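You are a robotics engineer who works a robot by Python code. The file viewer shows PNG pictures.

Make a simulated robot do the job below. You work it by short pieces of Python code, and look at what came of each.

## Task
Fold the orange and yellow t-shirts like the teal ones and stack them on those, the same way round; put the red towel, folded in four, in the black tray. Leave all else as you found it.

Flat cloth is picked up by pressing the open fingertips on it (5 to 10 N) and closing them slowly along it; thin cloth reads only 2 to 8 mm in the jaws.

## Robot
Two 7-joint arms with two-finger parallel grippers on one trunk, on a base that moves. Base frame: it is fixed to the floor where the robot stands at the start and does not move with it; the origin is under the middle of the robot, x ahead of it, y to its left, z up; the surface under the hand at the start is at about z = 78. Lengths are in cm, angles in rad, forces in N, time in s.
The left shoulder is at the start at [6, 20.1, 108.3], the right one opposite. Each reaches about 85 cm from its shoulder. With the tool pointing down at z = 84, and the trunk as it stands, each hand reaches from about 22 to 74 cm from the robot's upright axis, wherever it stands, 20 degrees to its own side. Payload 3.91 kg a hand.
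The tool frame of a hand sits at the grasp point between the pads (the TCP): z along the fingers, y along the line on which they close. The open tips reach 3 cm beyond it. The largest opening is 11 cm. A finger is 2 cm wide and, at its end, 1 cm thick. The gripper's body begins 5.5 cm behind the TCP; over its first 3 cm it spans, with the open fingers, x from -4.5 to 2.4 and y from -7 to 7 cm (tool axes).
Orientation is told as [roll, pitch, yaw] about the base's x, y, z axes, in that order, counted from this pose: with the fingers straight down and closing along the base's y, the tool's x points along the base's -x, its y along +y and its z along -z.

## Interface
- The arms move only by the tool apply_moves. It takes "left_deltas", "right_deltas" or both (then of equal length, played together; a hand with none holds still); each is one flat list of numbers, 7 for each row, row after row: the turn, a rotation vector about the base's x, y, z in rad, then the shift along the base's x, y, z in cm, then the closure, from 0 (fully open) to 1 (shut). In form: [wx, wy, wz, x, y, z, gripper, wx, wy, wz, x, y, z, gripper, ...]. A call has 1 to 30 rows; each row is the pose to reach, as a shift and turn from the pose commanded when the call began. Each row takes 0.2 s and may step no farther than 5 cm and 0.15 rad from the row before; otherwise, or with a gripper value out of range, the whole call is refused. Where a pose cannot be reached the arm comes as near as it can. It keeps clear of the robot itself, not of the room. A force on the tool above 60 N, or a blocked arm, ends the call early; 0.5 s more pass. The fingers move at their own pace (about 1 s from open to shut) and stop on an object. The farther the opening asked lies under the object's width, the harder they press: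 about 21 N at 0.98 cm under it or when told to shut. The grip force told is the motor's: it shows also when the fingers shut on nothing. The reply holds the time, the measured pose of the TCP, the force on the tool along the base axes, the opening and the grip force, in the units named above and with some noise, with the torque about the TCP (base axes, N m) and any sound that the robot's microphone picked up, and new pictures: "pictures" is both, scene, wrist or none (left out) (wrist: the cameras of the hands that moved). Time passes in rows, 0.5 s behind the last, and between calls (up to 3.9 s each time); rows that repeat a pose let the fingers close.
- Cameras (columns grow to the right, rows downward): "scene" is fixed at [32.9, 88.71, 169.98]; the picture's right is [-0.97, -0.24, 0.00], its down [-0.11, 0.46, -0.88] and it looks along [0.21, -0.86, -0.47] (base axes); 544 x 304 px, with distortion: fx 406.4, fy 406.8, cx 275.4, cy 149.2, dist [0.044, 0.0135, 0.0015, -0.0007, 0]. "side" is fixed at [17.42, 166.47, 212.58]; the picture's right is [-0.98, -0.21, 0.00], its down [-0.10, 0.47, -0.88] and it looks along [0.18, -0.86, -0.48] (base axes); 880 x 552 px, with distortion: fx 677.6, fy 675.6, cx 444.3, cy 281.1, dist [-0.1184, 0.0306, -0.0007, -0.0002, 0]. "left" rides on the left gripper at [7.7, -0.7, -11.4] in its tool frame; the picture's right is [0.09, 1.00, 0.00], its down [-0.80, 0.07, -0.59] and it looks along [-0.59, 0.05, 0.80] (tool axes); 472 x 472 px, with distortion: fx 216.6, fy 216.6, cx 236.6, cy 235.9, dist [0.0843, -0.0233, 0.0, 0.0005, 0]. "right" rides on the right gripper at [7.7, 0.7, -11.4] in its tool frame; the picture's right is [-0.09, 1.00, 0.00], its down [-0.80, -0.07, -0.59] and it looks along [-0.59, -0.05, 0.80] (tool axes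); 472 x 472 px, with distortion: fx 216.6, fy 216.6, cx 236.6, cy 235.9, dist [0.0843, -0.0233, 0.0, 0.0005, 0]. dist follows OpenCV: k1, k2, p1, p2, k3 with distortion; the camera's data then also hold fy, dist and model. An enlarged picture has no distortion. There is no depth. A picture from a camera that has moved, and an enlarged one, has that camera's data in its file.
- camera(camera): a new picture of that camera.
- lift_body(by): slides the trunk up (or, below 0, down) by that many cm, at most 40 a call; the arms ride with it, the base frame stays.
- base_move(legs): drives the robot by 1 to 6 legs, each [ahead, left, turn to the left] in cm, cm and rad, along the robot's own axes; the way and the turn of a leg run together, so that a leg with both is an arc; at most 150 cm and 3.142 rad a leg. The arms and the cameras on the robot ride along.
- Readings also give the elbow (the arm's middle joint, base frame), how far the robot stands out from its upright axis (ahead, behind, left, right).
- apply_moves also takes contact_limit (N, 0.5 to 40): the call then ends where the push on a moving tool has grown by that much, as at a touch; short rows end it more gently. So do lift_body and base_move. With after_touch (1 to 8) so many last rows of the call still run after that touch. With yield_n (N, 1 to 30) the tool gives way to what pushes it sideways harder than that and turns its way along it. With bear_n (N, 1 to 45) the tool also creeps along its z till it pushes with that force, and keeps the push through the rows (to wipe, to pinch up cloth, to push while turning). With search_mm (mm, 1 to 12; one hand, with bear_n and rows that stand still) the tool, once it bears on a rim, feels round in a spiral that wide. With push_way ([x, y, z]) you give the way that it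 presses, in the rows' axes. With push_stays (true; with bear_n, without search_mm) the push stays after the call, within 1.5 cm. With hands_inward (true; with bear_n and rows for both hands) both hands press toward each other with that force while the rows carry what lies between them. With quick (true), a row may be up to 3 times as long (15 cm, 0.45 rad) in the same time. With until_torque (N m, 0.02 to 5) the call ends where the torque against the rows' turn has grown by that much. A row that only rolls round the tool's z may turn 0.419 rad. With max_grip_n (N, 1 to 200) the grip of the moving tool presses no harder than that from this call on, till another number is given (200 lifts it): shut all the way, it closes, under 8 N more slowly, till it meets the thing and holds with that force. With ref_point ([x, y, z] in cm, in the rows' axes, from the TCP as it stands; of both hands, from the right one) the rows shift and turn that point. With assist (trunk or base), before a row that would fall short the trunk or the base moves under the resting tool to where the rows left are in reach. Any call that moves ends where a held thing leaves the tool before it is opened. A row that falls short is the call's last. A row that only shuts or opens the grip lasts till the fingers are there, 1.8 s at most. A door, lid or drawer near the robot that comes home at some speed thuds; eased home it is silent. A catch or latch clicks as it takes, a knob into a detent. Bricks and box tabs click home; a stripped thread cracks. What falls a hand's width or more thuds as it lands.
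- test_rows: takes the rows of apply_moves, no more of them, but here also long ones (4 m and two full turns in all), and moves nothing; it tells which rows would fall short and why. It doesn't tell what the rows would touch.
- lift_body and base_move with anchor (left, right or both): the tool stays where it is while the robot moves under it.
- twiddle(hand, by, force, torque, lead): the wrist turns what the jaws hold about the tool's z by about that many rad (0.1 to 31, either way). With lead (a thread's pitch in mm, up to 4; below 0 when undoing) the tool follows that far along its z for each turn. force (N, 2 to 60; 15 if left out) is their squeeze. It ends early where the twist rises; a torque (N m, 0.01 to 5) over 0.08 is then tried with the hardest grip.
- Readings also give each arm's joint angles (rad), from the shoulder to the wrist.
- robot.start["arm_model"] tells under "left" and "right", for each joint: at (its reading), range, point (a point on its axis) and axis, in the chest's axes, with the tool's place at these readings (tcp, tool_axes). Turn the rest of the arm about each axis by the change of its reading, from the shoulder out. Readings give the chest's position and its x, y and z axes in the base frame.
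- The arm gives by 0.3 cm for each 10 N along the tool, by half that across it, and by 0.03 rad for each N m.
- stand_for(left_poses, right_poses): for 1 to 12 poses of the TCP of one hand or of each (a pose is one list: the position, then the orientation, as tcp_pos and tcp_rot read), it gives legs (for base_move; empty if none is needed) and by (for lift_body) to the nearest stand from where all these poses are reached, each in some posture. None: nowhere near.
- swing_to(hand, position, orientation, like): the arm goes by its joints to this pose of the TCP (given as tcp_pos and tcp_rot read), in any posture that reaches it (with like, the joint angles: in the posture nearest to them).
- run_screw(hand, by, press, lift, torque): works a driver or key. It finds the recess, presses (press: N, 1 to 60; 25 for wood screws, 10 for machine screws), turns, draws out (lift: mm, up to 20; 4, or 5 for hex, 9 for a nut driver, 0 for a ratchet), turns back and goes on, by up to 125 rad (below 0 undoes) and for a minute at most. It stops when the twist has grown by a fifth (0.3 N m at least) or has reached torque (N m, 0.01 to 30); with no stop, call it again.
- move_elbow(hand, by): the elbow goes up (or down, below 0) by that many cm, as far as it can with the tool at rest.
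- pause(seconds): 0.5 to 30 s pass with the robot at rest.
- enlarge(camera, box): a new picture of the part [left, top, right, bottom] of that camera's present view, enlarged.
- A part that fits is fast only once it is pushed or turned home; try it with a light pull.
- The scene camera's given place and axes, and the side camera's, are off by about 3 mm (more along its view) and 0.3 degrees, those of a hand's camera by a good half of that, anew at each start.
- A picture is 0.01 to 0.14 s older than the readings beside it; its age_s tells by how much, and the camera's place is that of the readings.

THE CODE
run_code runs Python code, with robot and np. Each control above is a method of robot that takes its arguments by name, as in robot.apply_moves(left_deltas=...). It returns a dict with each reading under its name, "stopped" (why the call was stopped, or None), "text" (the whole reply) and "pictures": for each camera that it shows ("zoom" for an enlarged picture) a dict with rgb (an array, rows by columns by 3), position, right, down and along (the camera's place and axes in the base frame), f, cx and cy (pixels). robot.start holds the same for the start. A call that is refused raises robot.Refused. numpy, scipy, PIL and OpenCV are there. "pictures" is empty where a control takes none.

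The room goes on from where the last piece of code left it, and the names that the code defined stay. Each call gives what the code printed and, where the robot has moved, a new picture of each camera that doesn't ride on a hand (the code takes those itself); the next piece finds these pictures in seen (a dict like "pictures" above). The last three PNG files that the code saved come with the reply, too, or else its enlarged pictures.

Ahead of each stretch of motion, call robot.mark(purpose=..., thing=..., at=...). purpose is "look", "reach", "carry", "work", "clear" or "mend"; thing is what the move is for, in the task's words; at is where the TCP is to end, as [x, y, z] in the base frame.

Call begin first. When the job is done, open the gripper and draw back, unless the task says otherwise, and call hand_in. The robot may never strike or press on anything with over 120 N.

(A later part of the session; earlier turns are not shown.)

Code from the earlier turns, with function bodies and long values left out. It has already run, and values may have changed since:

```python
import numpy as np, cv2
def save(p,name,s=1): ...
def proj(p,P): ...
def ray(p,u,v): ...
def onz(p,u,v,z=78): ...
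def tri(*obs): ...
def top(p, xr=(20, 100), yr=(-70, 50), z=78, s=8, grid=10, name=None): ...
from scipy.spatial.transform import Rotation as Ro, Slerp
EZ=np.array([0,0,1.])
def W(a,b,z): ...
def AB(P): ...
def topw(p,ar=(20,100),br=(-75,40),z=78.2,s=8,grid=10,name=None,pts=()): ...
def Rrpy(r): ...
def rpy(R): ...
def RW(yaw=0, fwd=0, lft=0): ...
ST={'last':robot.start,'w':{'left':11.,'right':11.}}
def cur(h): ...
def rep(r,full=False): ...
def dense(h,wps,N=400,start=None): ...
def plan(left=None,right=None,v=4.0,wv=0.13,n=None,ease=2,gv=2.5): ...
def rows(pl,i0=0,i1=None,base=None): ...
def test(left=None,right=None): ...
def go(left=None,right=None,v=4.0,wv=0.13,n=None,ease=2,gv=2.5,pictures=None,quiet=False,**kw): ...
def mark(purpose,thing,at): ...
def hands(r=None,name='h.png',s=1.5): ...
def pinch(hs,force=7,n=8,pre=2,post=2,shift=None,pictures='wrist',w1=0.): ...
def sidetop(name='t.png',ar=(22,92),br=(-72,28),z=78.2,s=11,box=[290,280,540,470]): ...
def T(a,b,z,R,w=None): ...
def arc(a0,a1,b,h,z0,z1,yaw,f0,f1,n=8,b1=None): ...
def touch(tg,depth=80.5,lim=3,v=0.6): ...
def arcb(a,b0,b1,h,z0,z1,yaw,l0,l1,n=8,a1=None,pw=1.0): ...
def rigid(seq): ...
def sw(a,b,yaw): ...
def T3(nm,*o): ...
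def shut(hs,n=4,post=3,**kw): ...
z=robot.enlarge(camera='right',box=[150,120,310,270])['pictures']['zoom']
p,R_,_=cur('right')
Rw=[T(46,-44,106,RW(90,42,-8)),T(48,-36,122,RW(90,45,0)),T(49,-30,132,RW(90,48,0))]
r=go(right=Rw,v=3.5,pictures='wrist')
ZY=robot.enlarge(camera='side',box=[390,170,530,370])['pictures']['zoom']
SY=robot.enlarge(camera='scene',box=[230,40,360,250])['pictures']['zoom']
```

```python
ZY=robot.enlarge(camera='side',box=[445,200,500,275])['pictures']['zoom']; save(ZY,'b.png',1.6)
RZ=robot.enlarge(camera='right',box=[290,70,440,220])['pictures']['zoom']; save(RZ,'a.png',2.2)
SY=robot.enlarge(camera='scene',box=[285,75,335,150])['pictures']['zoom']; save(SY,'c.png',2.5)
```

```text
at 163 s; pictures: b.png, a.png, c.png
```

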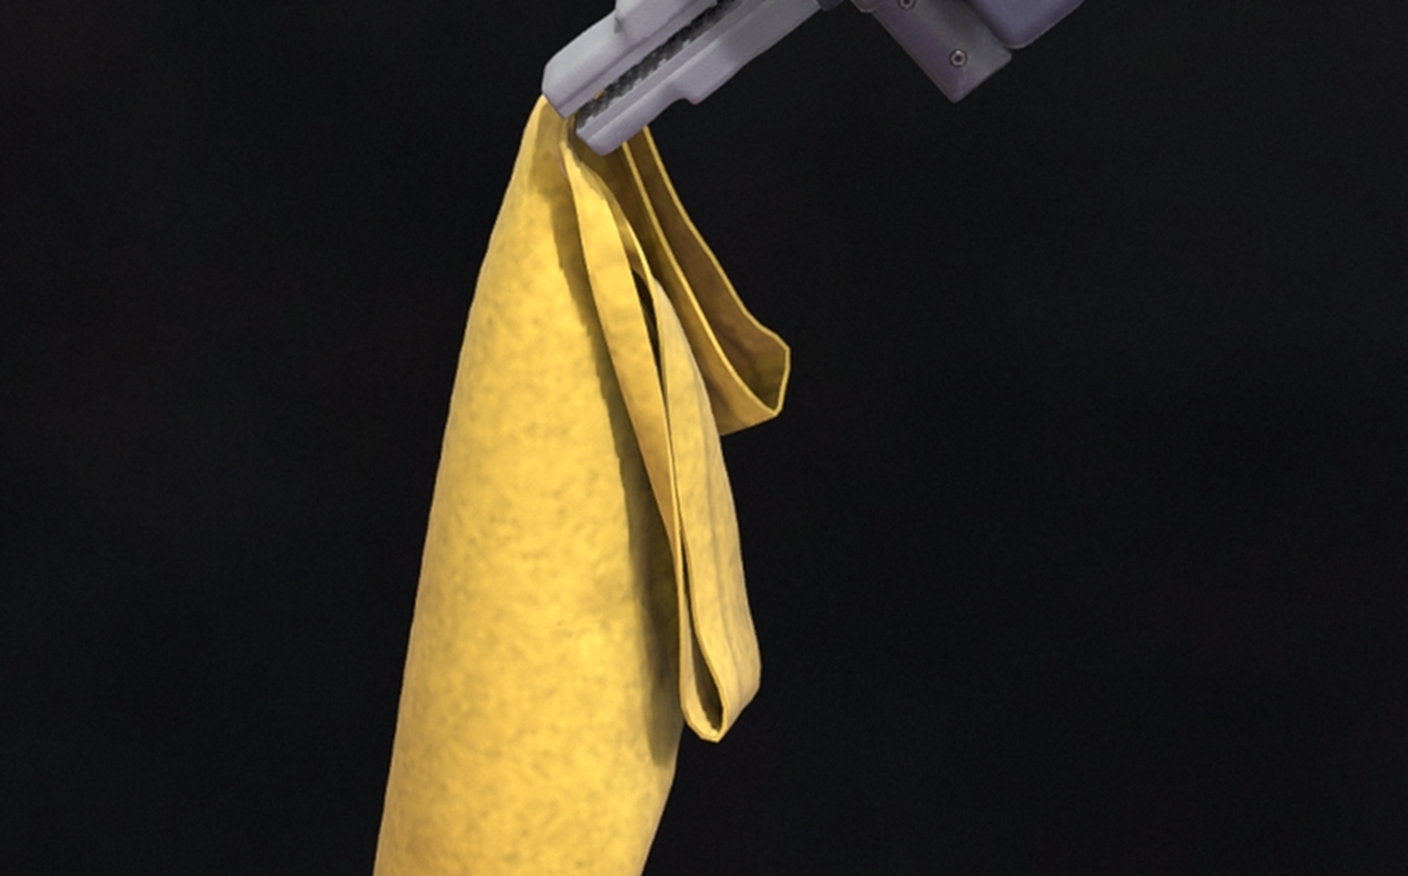

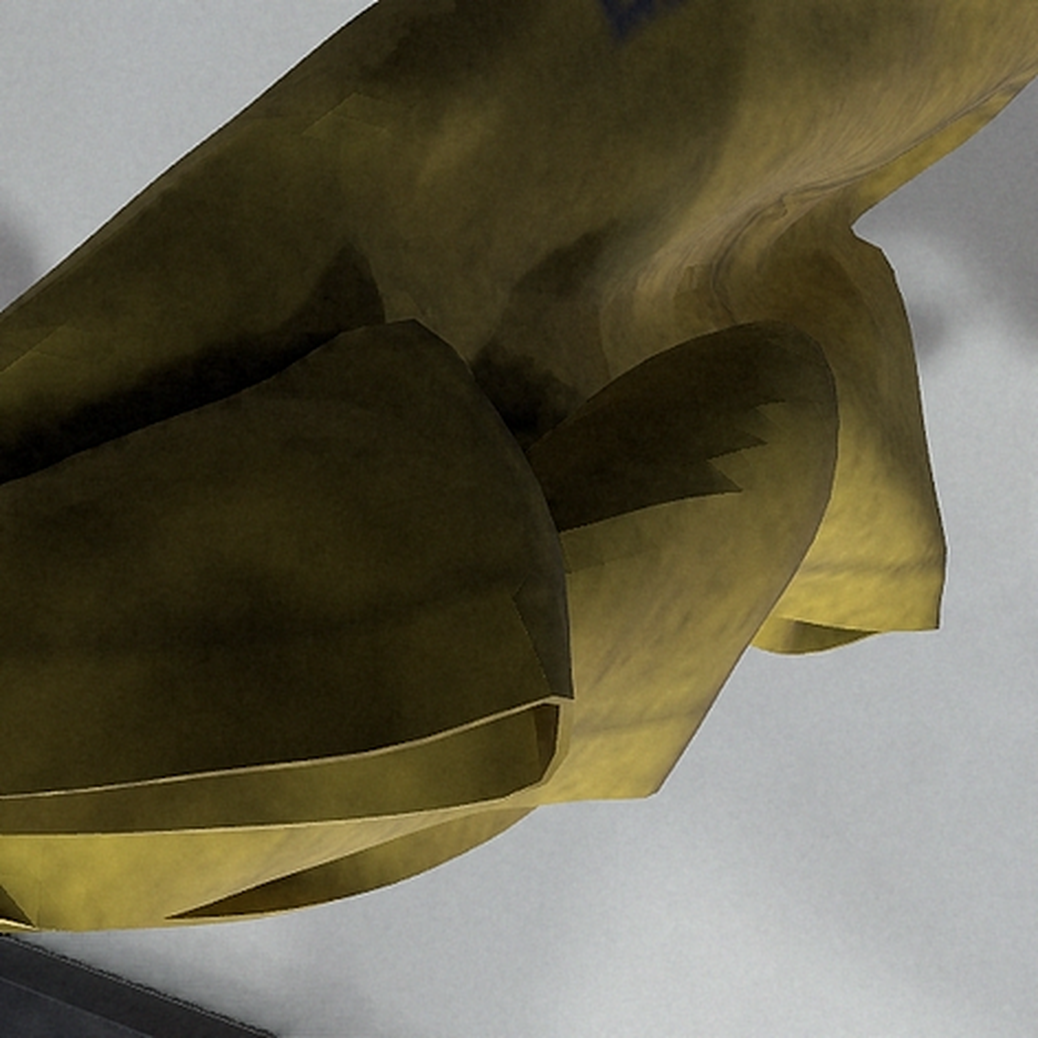

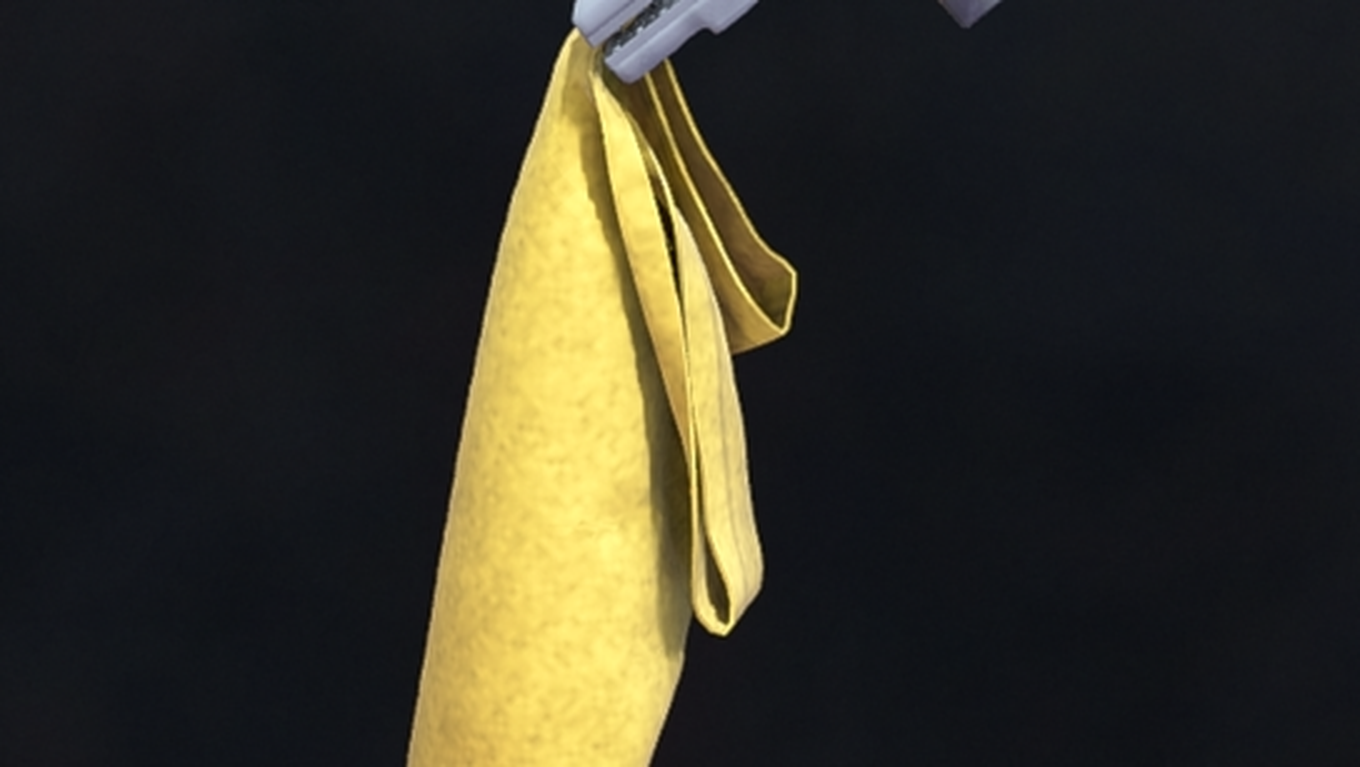

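```python
CX=T3('corner X',(RZ,657/2.2,793/2.2),(ZY,716/1.6,740/1.6),(SY,724/2.5,634/2.5))
T3('X side seam',(RZ,820/2.2,345/2.2),(ZY,760/1.6,680/1.6),(SY,763/2.5,575/2.5))
T3('Y1',(RZ,567/2.2,700/2.2),(ZY,790/1.6,348/1.6),(SY,796/2.5,273/2.5))
T3('Y2',(RZ,548/2.2,782/2.2),(ZY,778/1.6,415/1.6),(SY,786/2.5,334/2.5))
T3('hem mid',(RZ,170/2.2,917/2.2),(ZY,655/1.6,290/1.6))
print(AB(cur('right')[0]+3*cur('right')[1][:,2]))
```

```text
corner X [ 44.76 -26.64 115.33] [0.01 0.26 0.26]
X side seam [ 44.04 -32.58 114.42] [0.69 0.39 0.61]
Y1 [ 43.18 -31.4  124.82] [0.02 0.25 0.26]
Y2 [ 43.46 -29.98 123.5 ] [0.13 0.24 0.3 ]
hem mid [ 46.45 -29.02 127.  ] [0.53 0.53]
[ 49.   -30.12 131.94]
at 163 s; pictures: none, as the robot has not moved
```

```python
Rl=RW(-90,0,-80)
Lw=[T(37,15,101,RW(-88,0,-20),4.5),T(42,-4,112,RW(-90,0,-55)),T(44.6,-17,117.8,Rl),T(44.6,-22.5,117.3,Rl)]
test(left=Lw)
mark('reach','yellow t-shirt',T(44.6,-29,116.2,Rl)[0])
r=go(left=Lw,v=4.2,wv=0.14,pictures='wrist')
LH=r['pictures']['left']; save(LH,'h.png',2)
RZ=robot.enlarge(camera='right',box=[290,100,472,282])['pictures']['zoom']; save(RZ,'a.png',2)
ZY=robot.enlarge(camera='side',box=[430,200,520,300])['pictures']['zoom']; save(ZY,'b.png',1.3)
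```

```text
every row is in reach
rows 15
t=166.9 stopped=None
  left ab [ 44.67 -19.38 117.71] rot [ 0.02 -1.4  -1.45] F [-0.2 -0.4 -0.1] w 4.38 gf 0.1 q [-0.45  0.44 -0.04  1.93  1.46  0.94 -2.22] el [ 21.9   19.61 139.2 ]
  right ab [ 46.84 -30.14 133.95] rot [-0.84  0.    1.7 ] F [ 0.2 -0.9 -0.3] w 0.32 gf 20.8 q [ 0.97 -0.55  0.84  1.65  0.21  0.98 -1.77] el [  4.8 -24.2 140.4]
  > left joints allow a turn about the tool's z of: [0.698, -5.236]
at 167 s; pictures: scene, side, h.png, a.png, b.png
```

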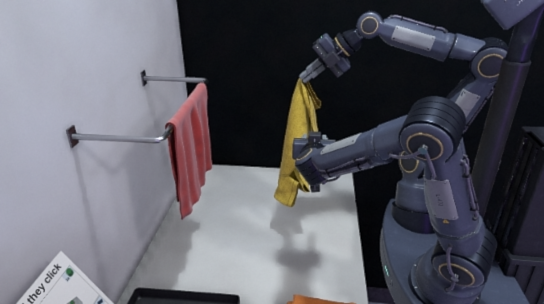

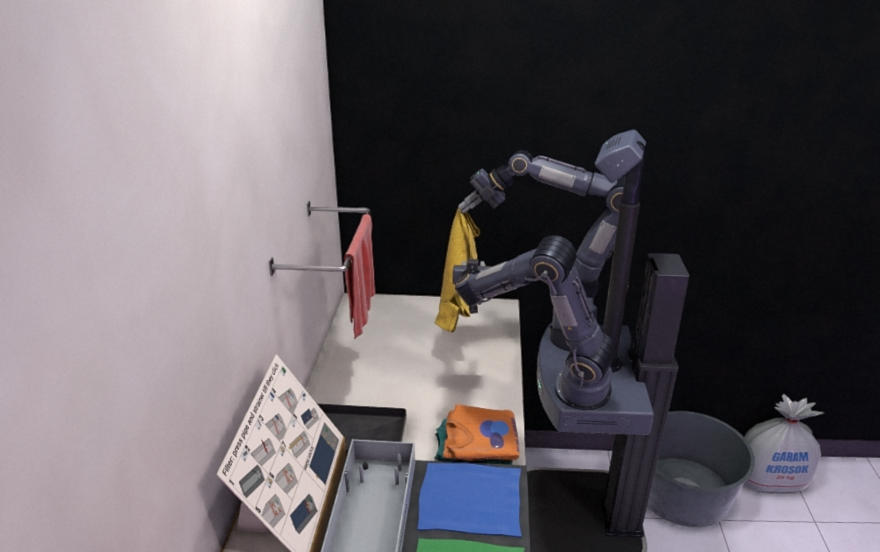

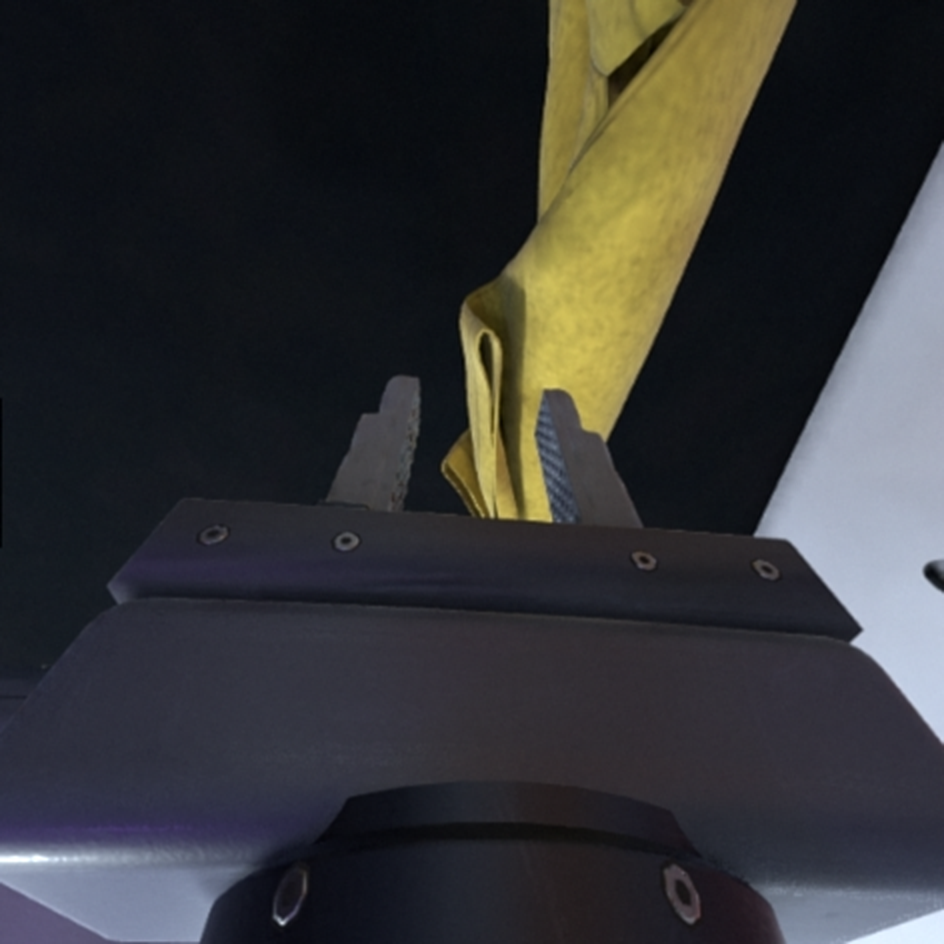

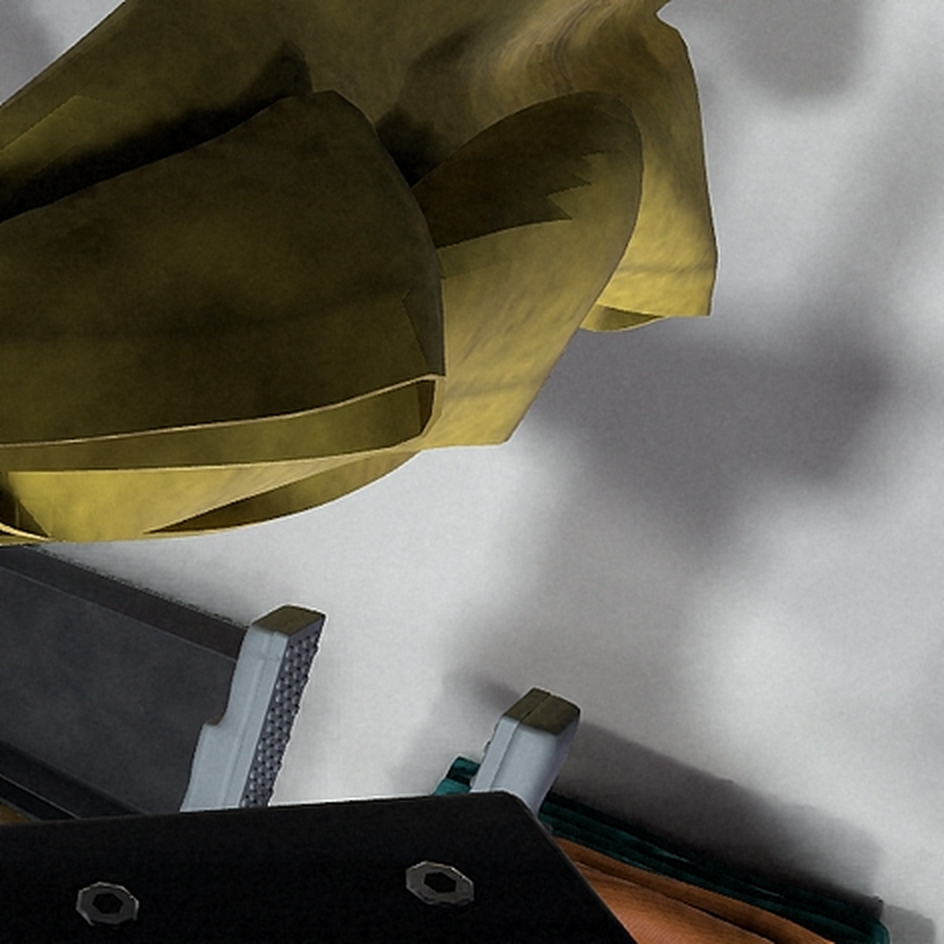

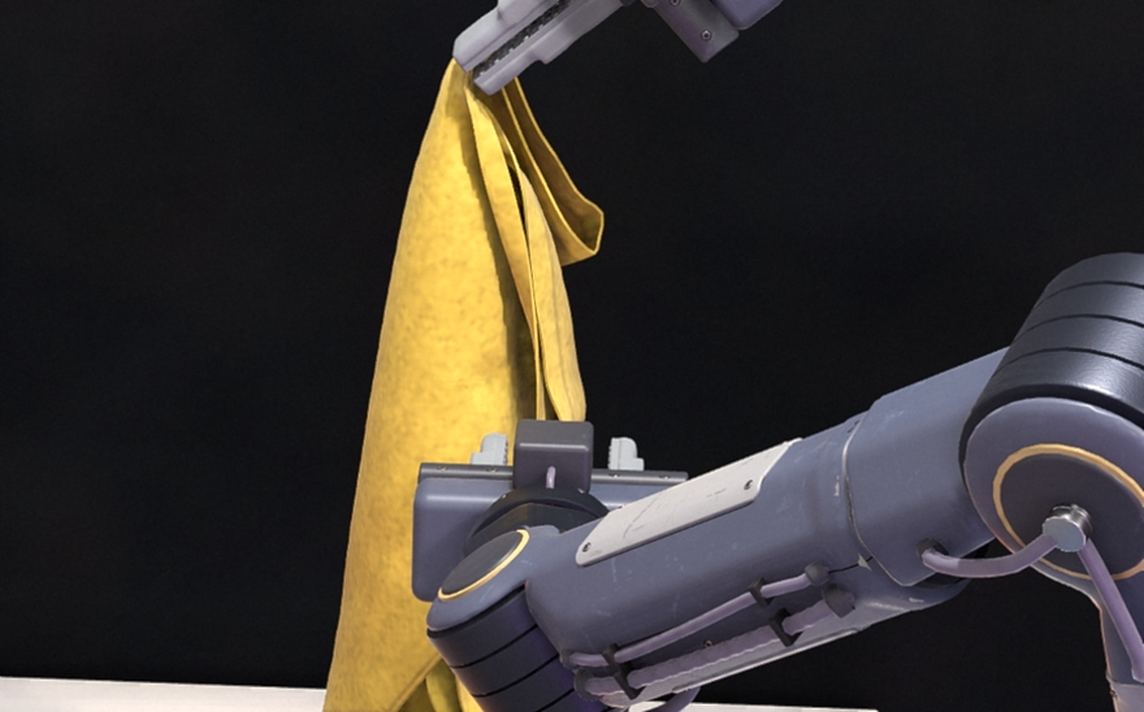

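```python
X=T3('corner X',(RZ,508/2,442/2),(LH,486/2,330/2)); c=AB(X)
r=go(left=[T(c[0]-0.1,c[1]+1,c[2]+1.5,Rl,3.6),T(c[0]-0.1,c[1]-2.7,c[2]+0.9,Rl,3.6)],v=1.6,ease=1,quiet=True)
save(robot.enlarge(camera='right',box=[290,100,472,282])['pictures']['zoom'],'a.png',1.5)
r=shut(['left'],n=2,post=1,pictures='wrist')
save(r['pictures']['left'],'h.png',1.5)
save(robot.enlarge(camera='right',box=[290,100,472,282])['pictures']['zoom'],'b.png',1.5)
```

```text
corner X [ 45.03 -26.45 114.86] [0.04 0.04]
t=170.6 stopped=None
  left ab [ 44.87 -26.27 116.33] rot [-0.01 -1.39 -1.42] F [ 0.  -0.1 -0.1] w 0.27 gf 20.9 q [-0.53  0.58  0.03  1.84  1.57  0.81 -2.27] el [ 25.5  16.2 138.1]
  right ab [ 46.85 -30.16 133.95] rot [-0.84  0.    1.7 ] F [ 0.3 -0.9 -0.6] w 0.32 gf 20.7 q [ 0.97 -0.55  0.84  1.65  0.21  0.98 -1.77] el [  4.8 -24.2 140.4]
  > left joints allow a turn about the tool's z of: [0.698, -5.236]
at 171 s; pictures: scene, side, a.png, h.png, b.png
```

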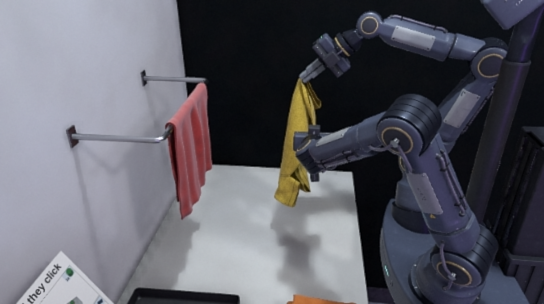

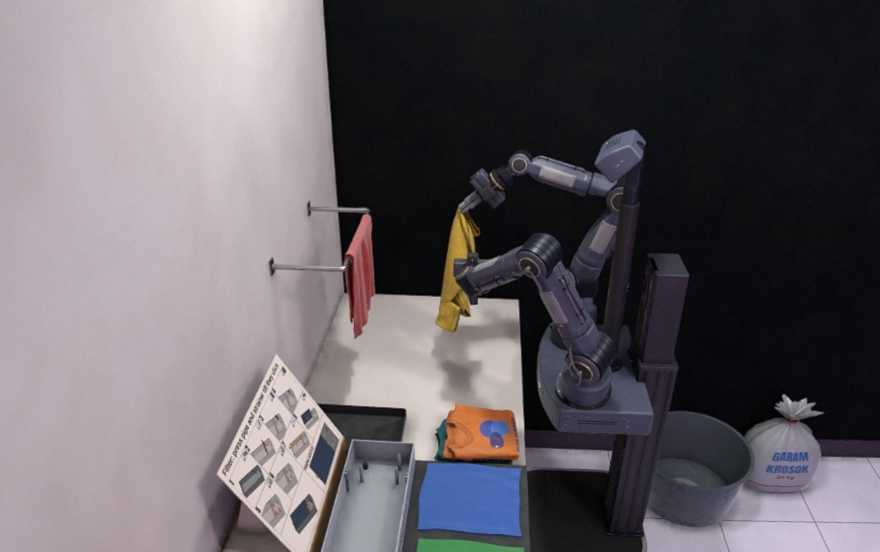

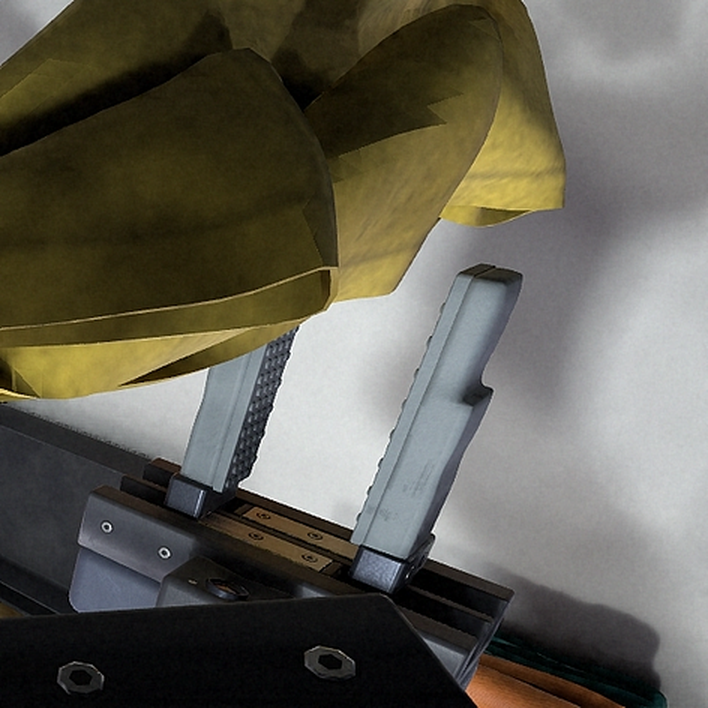

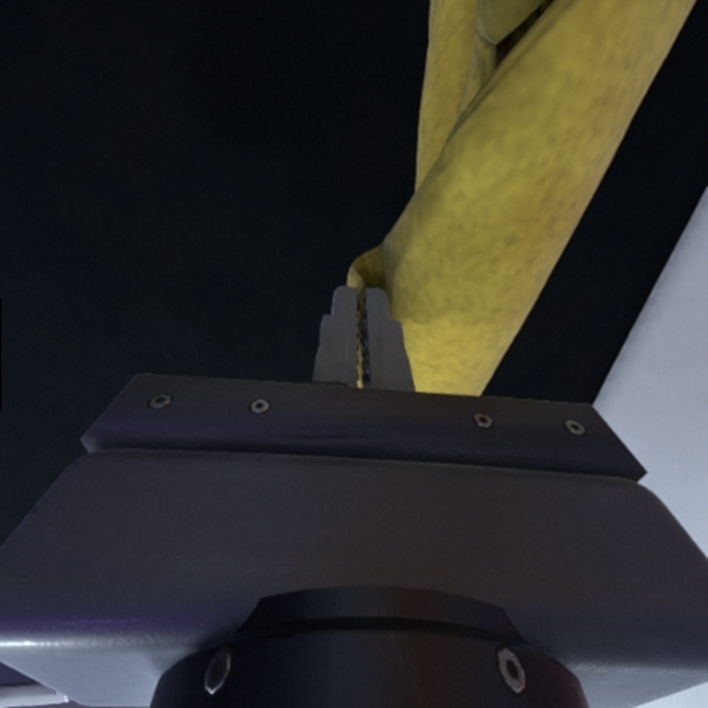

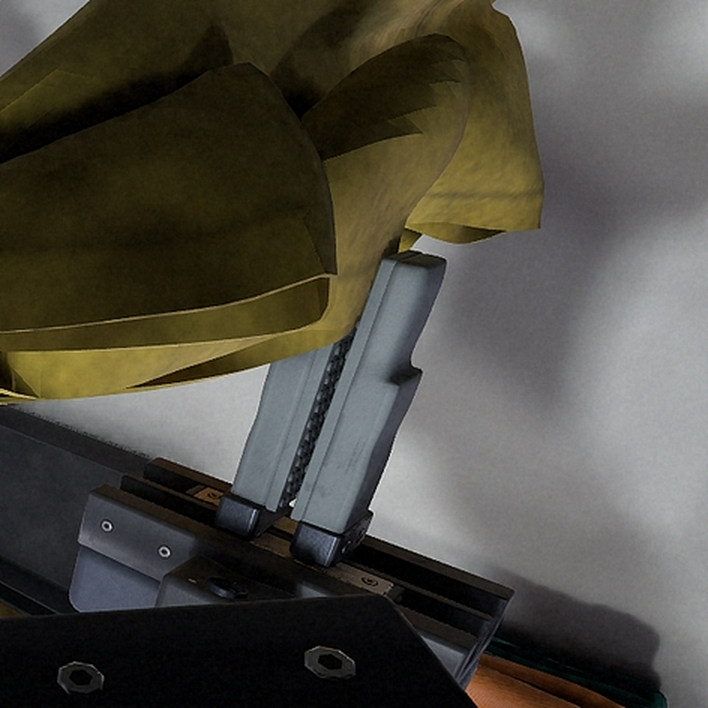

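```python
Lw=[T(45.5,-22,120,RW(-90,0,-70)),T(46.5,-18,127,RW(-90,0,-55)),T(47,-17,134,RW(-90,0,-42))]
Rw=[T(48.8,-31.5,130.5,RW(90,44,3)),T(48.5,-32,127,RW(90,40,10)),T(48,-27.5,122.5,RW(90,35,22))]
test(left=Lw,right=Rw)
mark('work','yellow t-shirt',Lw[-1][0])
r=go(left=Lw,right=Rw,v=2.5)
p,R_,_=cur('right')
Rr=RW(90,0,75)
Rw=[(p-0.5*R_[:,2],None,3.5),(p-5*R_[:,2]+W(0,-1.5,0),None,4.2),T(45,-36,117,RW(90,15,52)),T(46,-36,108,Rr)]
test(right=Rw)
mark('reach','yellow t-shirt',W(46,-26,106))
r=go(right=Rw,v=3.5,gv=1.8,ease=1,pictures='wrist')
l,rr=hands(r)
ZY=robot.enlarge(camera='side',box=[390,200,530,380])['pictures']['zoom']; save(ZY,'b.png',1.6)
```

```text
every row is in reach
rows 12
t=174.7 stopped=None
  left ab [ 47.04 -15.06 136.14] rot [-0.   -0.73 -1.44] F [ 0.2 -1.6 -3. ] w 0.27 gf 20.7 q [-0.8   0.43 -0.25  0.99  0.42  1.52 -0.97] el [ 19.3  15.6 140.7]
  right ab [ 46.28 -28.55 124.78] rot [-0.64 -0.36  1.83] F [-0.6  0.7  2.4] w 0.32 gf 21.0 q [ 0.82 -0.34  0.71  1.81  0.4   1.02 -1.87] el [  8.  -30.8 141.1]
  > left joints allow a turn about the tool's z of: [2.094, -4.189]
  > right joints allow a turn about the tool's z of: [5.411, -1.396]
every row is in reach
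rows 13
t=178.4 stopped=None
  left ab [ 47.01 -15.06 136.21] rot [ 0.   -0.73 -1.44] F [ 0.   0.  -0.6] w 0.27 gf 20.8 q [-0.8   0.42 -0.25  0.99  0.42  1.52 -0.97] el [ 19.2  15.7 140.7]
  right ab [ 46.04 -38.95 108.76] rot [-0.03 -1.31  1.74] F [-1.3 -0.5  0.5] w 4.18 gf 0.1 q [ 0.89  0.49  0.33  1.57  0.62  1.67 -2.25] el [ 28.2 -47.  132.1]
  > right joints allow a turn about the tool's z of: [5.585, -2.269]
at 179 s; pictures: scene, side, h.png, b.png
```

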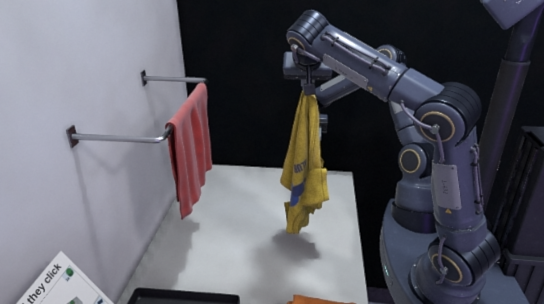

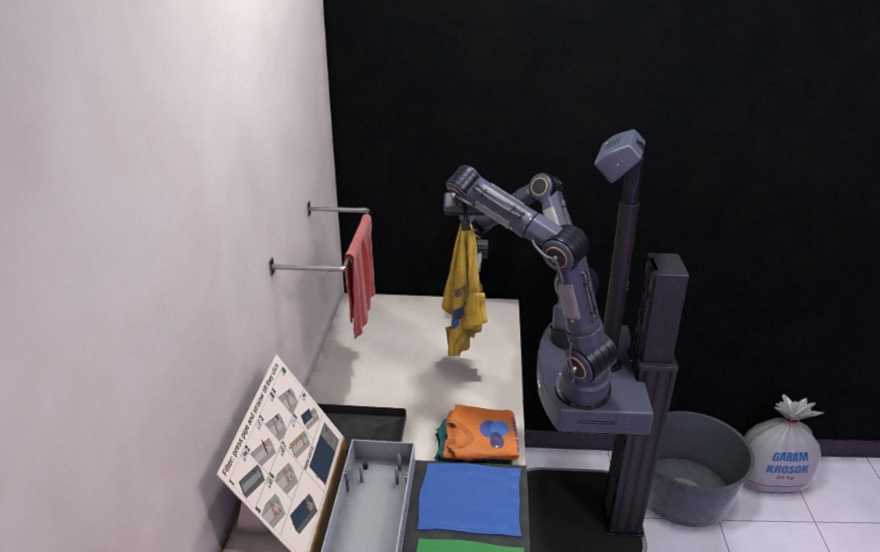

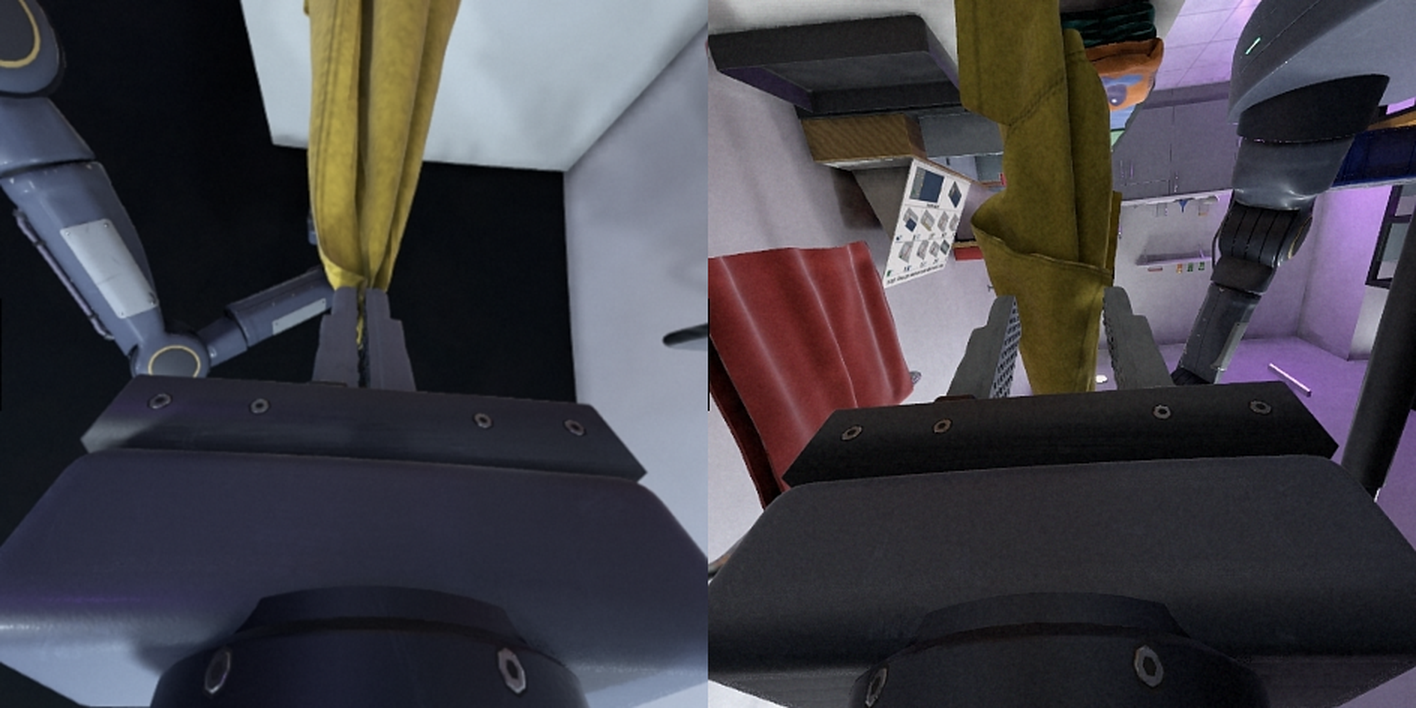

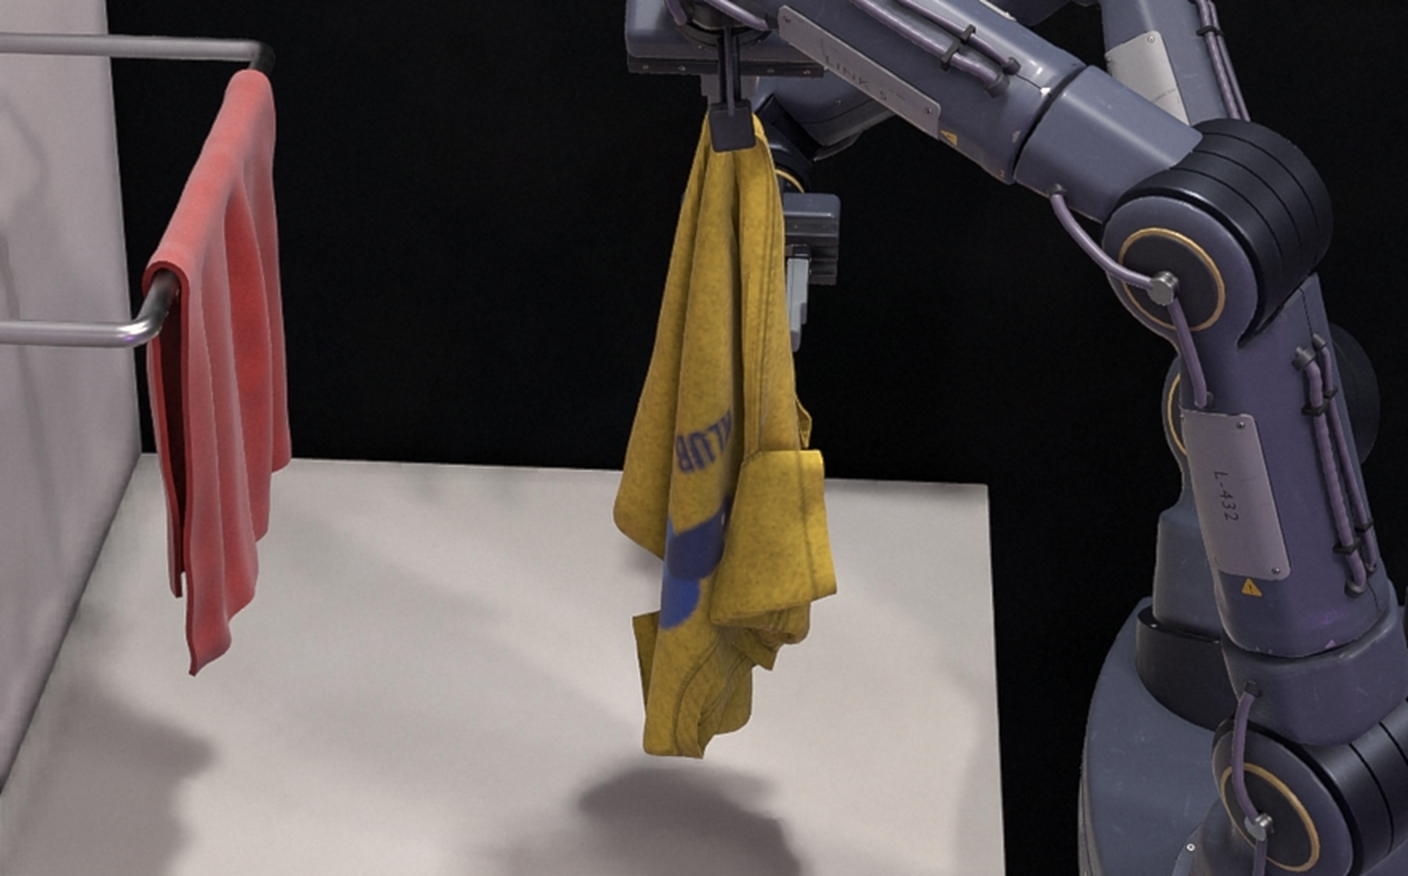

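```python
RZ=robot.enlarge(camera='right',box=[165,110,305,270])['pictures']['zoom']; save(RZ,'a.png',2.2)
ZY=robot.enlarge(camera='side',box=[440,255,500,325])['pictures']['zoom']; save(ZY,'b.png',1.6)
SY=robot.enlarge(camera='scene',box=[275,130,340,210])['pictures']['zoom']; save(SY,'c.png',2.5)
```

```text
at 179 s; pictures: a.png, b.png, c.png
```

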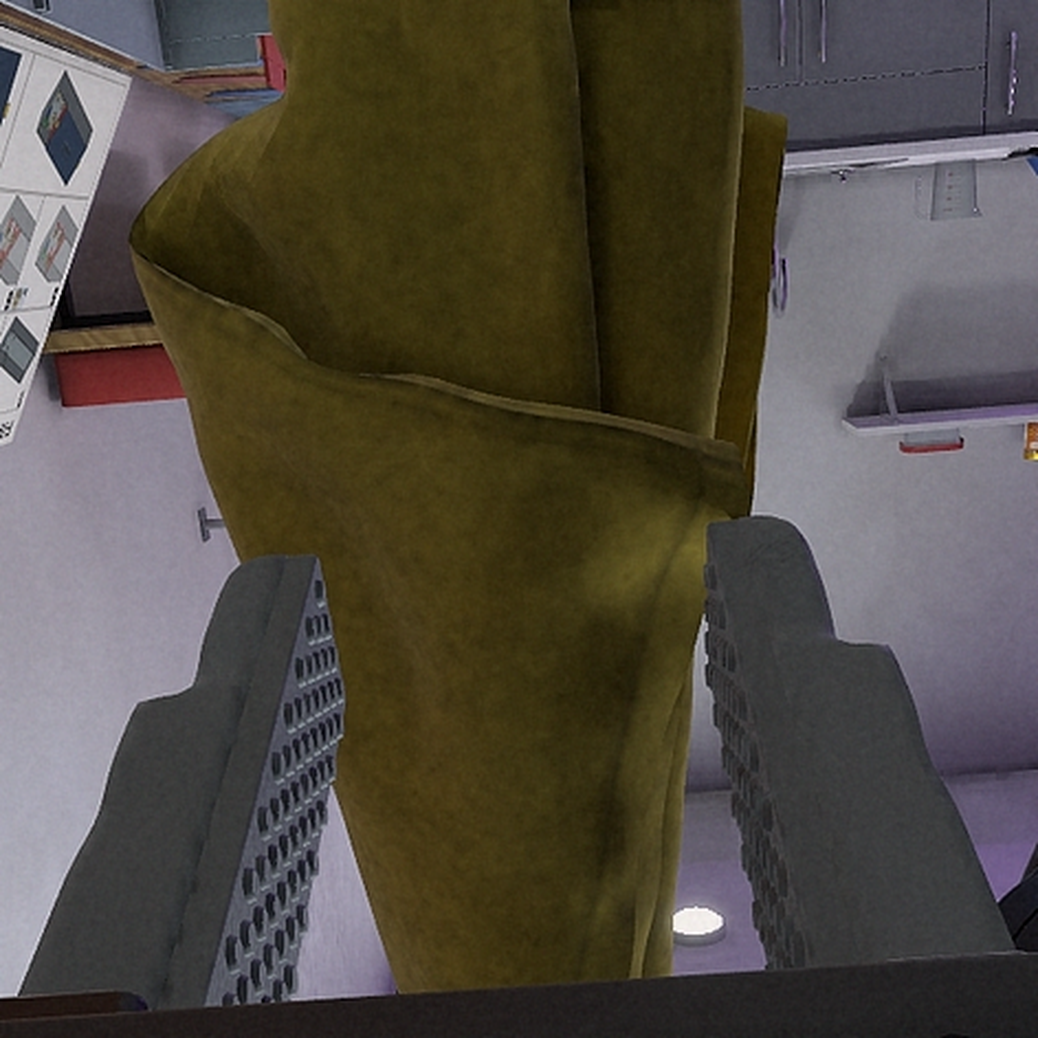

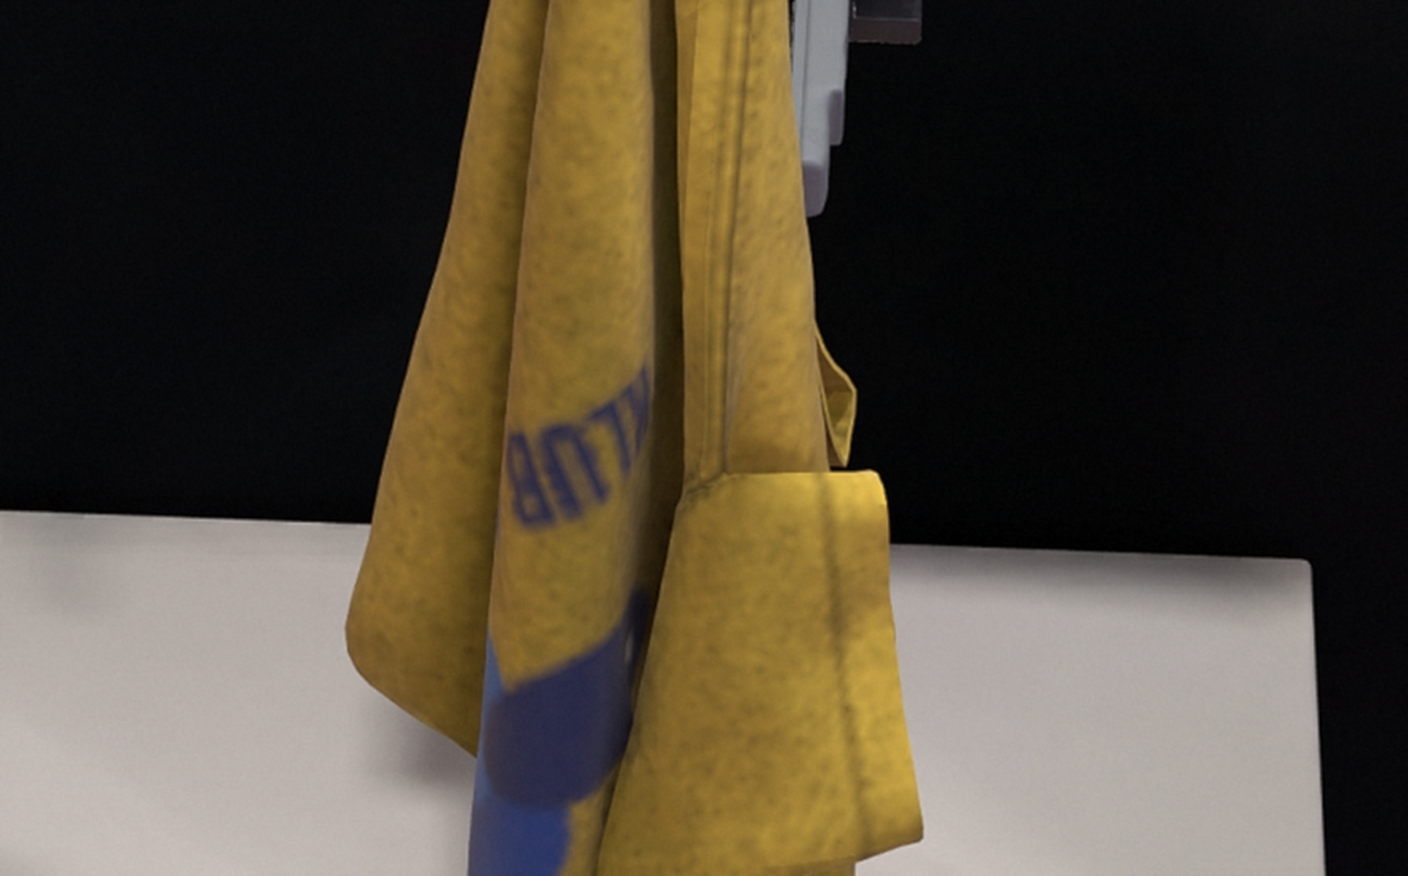

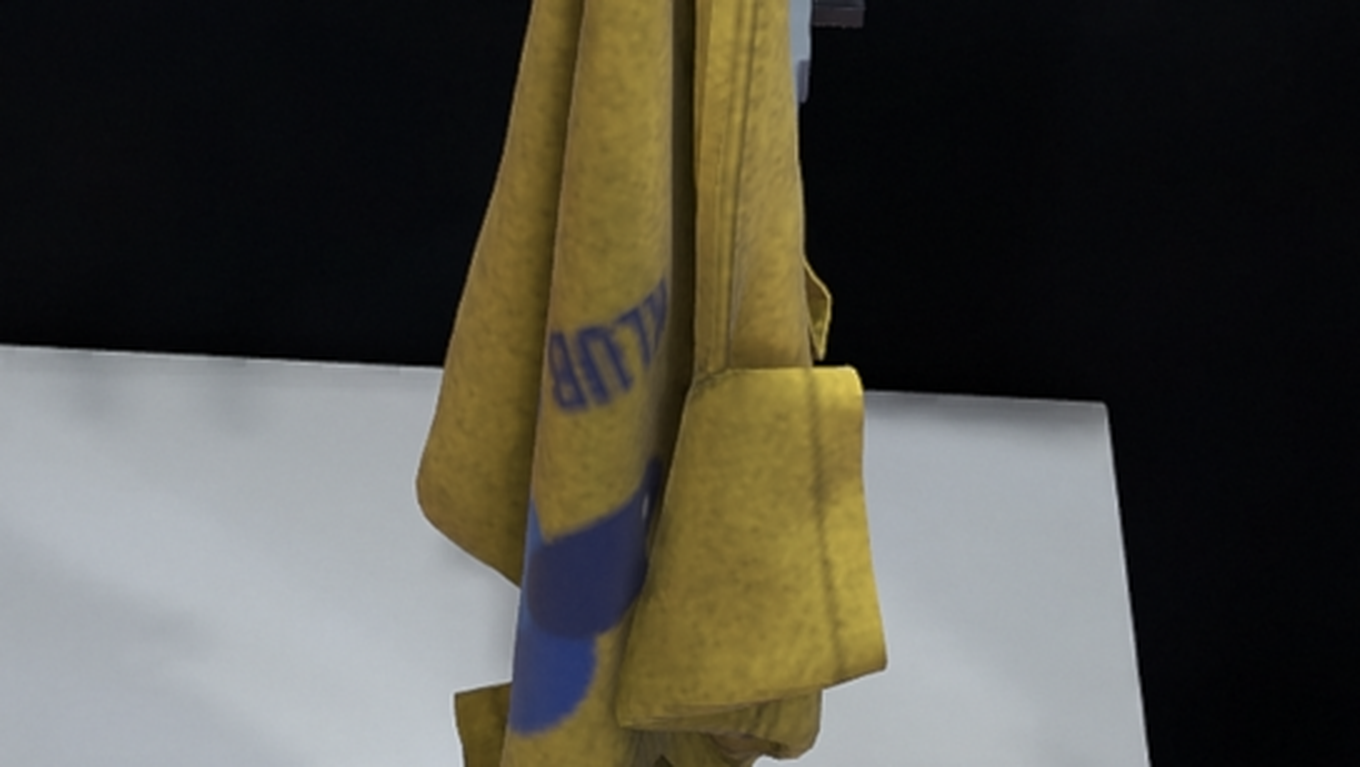

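```python
T3('Y',(RZ,738/2.2,445/2.2),(ZY,845/1.6,463/1.6),(SY,820/2.5,360/2.5))
p,R_,_=cur('left'); tip=AB(p+3*R_[:,2]); print(tip)
Lw=[]
for i in range(1,5):
    s=i/4; Q=Ro.from_rotvec(EZ*np.radians(90*s)).as_matrix()
    Lw.append(T(tip[0]+(42-tip[0])*s,tip[1]-1*s,tip[2],Q@R_))
test(left=Lw)
mark('work','yellow t-shirt',Lw[-1][0])
r=go(left=Lw,v=3,wv=0.11,ease=3)
RZ=robot.enlarge(camera='right',box=[150,80,320,270])['pictures']['zoom']; save(RZ,'a.png',2.2)
ZY=robot.enlarge(camera='side',box=[430,215,520,365])['pictures']['zoom']; save(ZY,'b.png',1.6)
```

```text
Y [ 42.03 -20.7  108.37] [0.07 0.18 0.25]
[ 47.01 -17.07 133.98]
every row is in reach
rows 18
t=183.7 stopped=None
  left ab [ 40.01 -18.01 136.2 ] rot [ 0.01 -0.74  0.13] F [-0.3  0.  -0.7] w 0.26 gf 21.2 q [-1.6   0.47 -0.58  1.17 -0.55  1.47  0.96] el [  9.9   9.3 141.9]
  right ab [ 46.04 -38.99 108.75] rot [-0.02 -1.31  1.72] F [-1.  -0.8  0.7] w 4.18 gf 0.1 q [ 0.89  0.49  0.33  1.57  0.62  1.67 -2.25] el [ 28.2 -47.  132.1]
  > left joints allow a turn about the tool's z of: [4.014, -2.269]
at 184 s; pictures: scene, side, a.png, b.png
```

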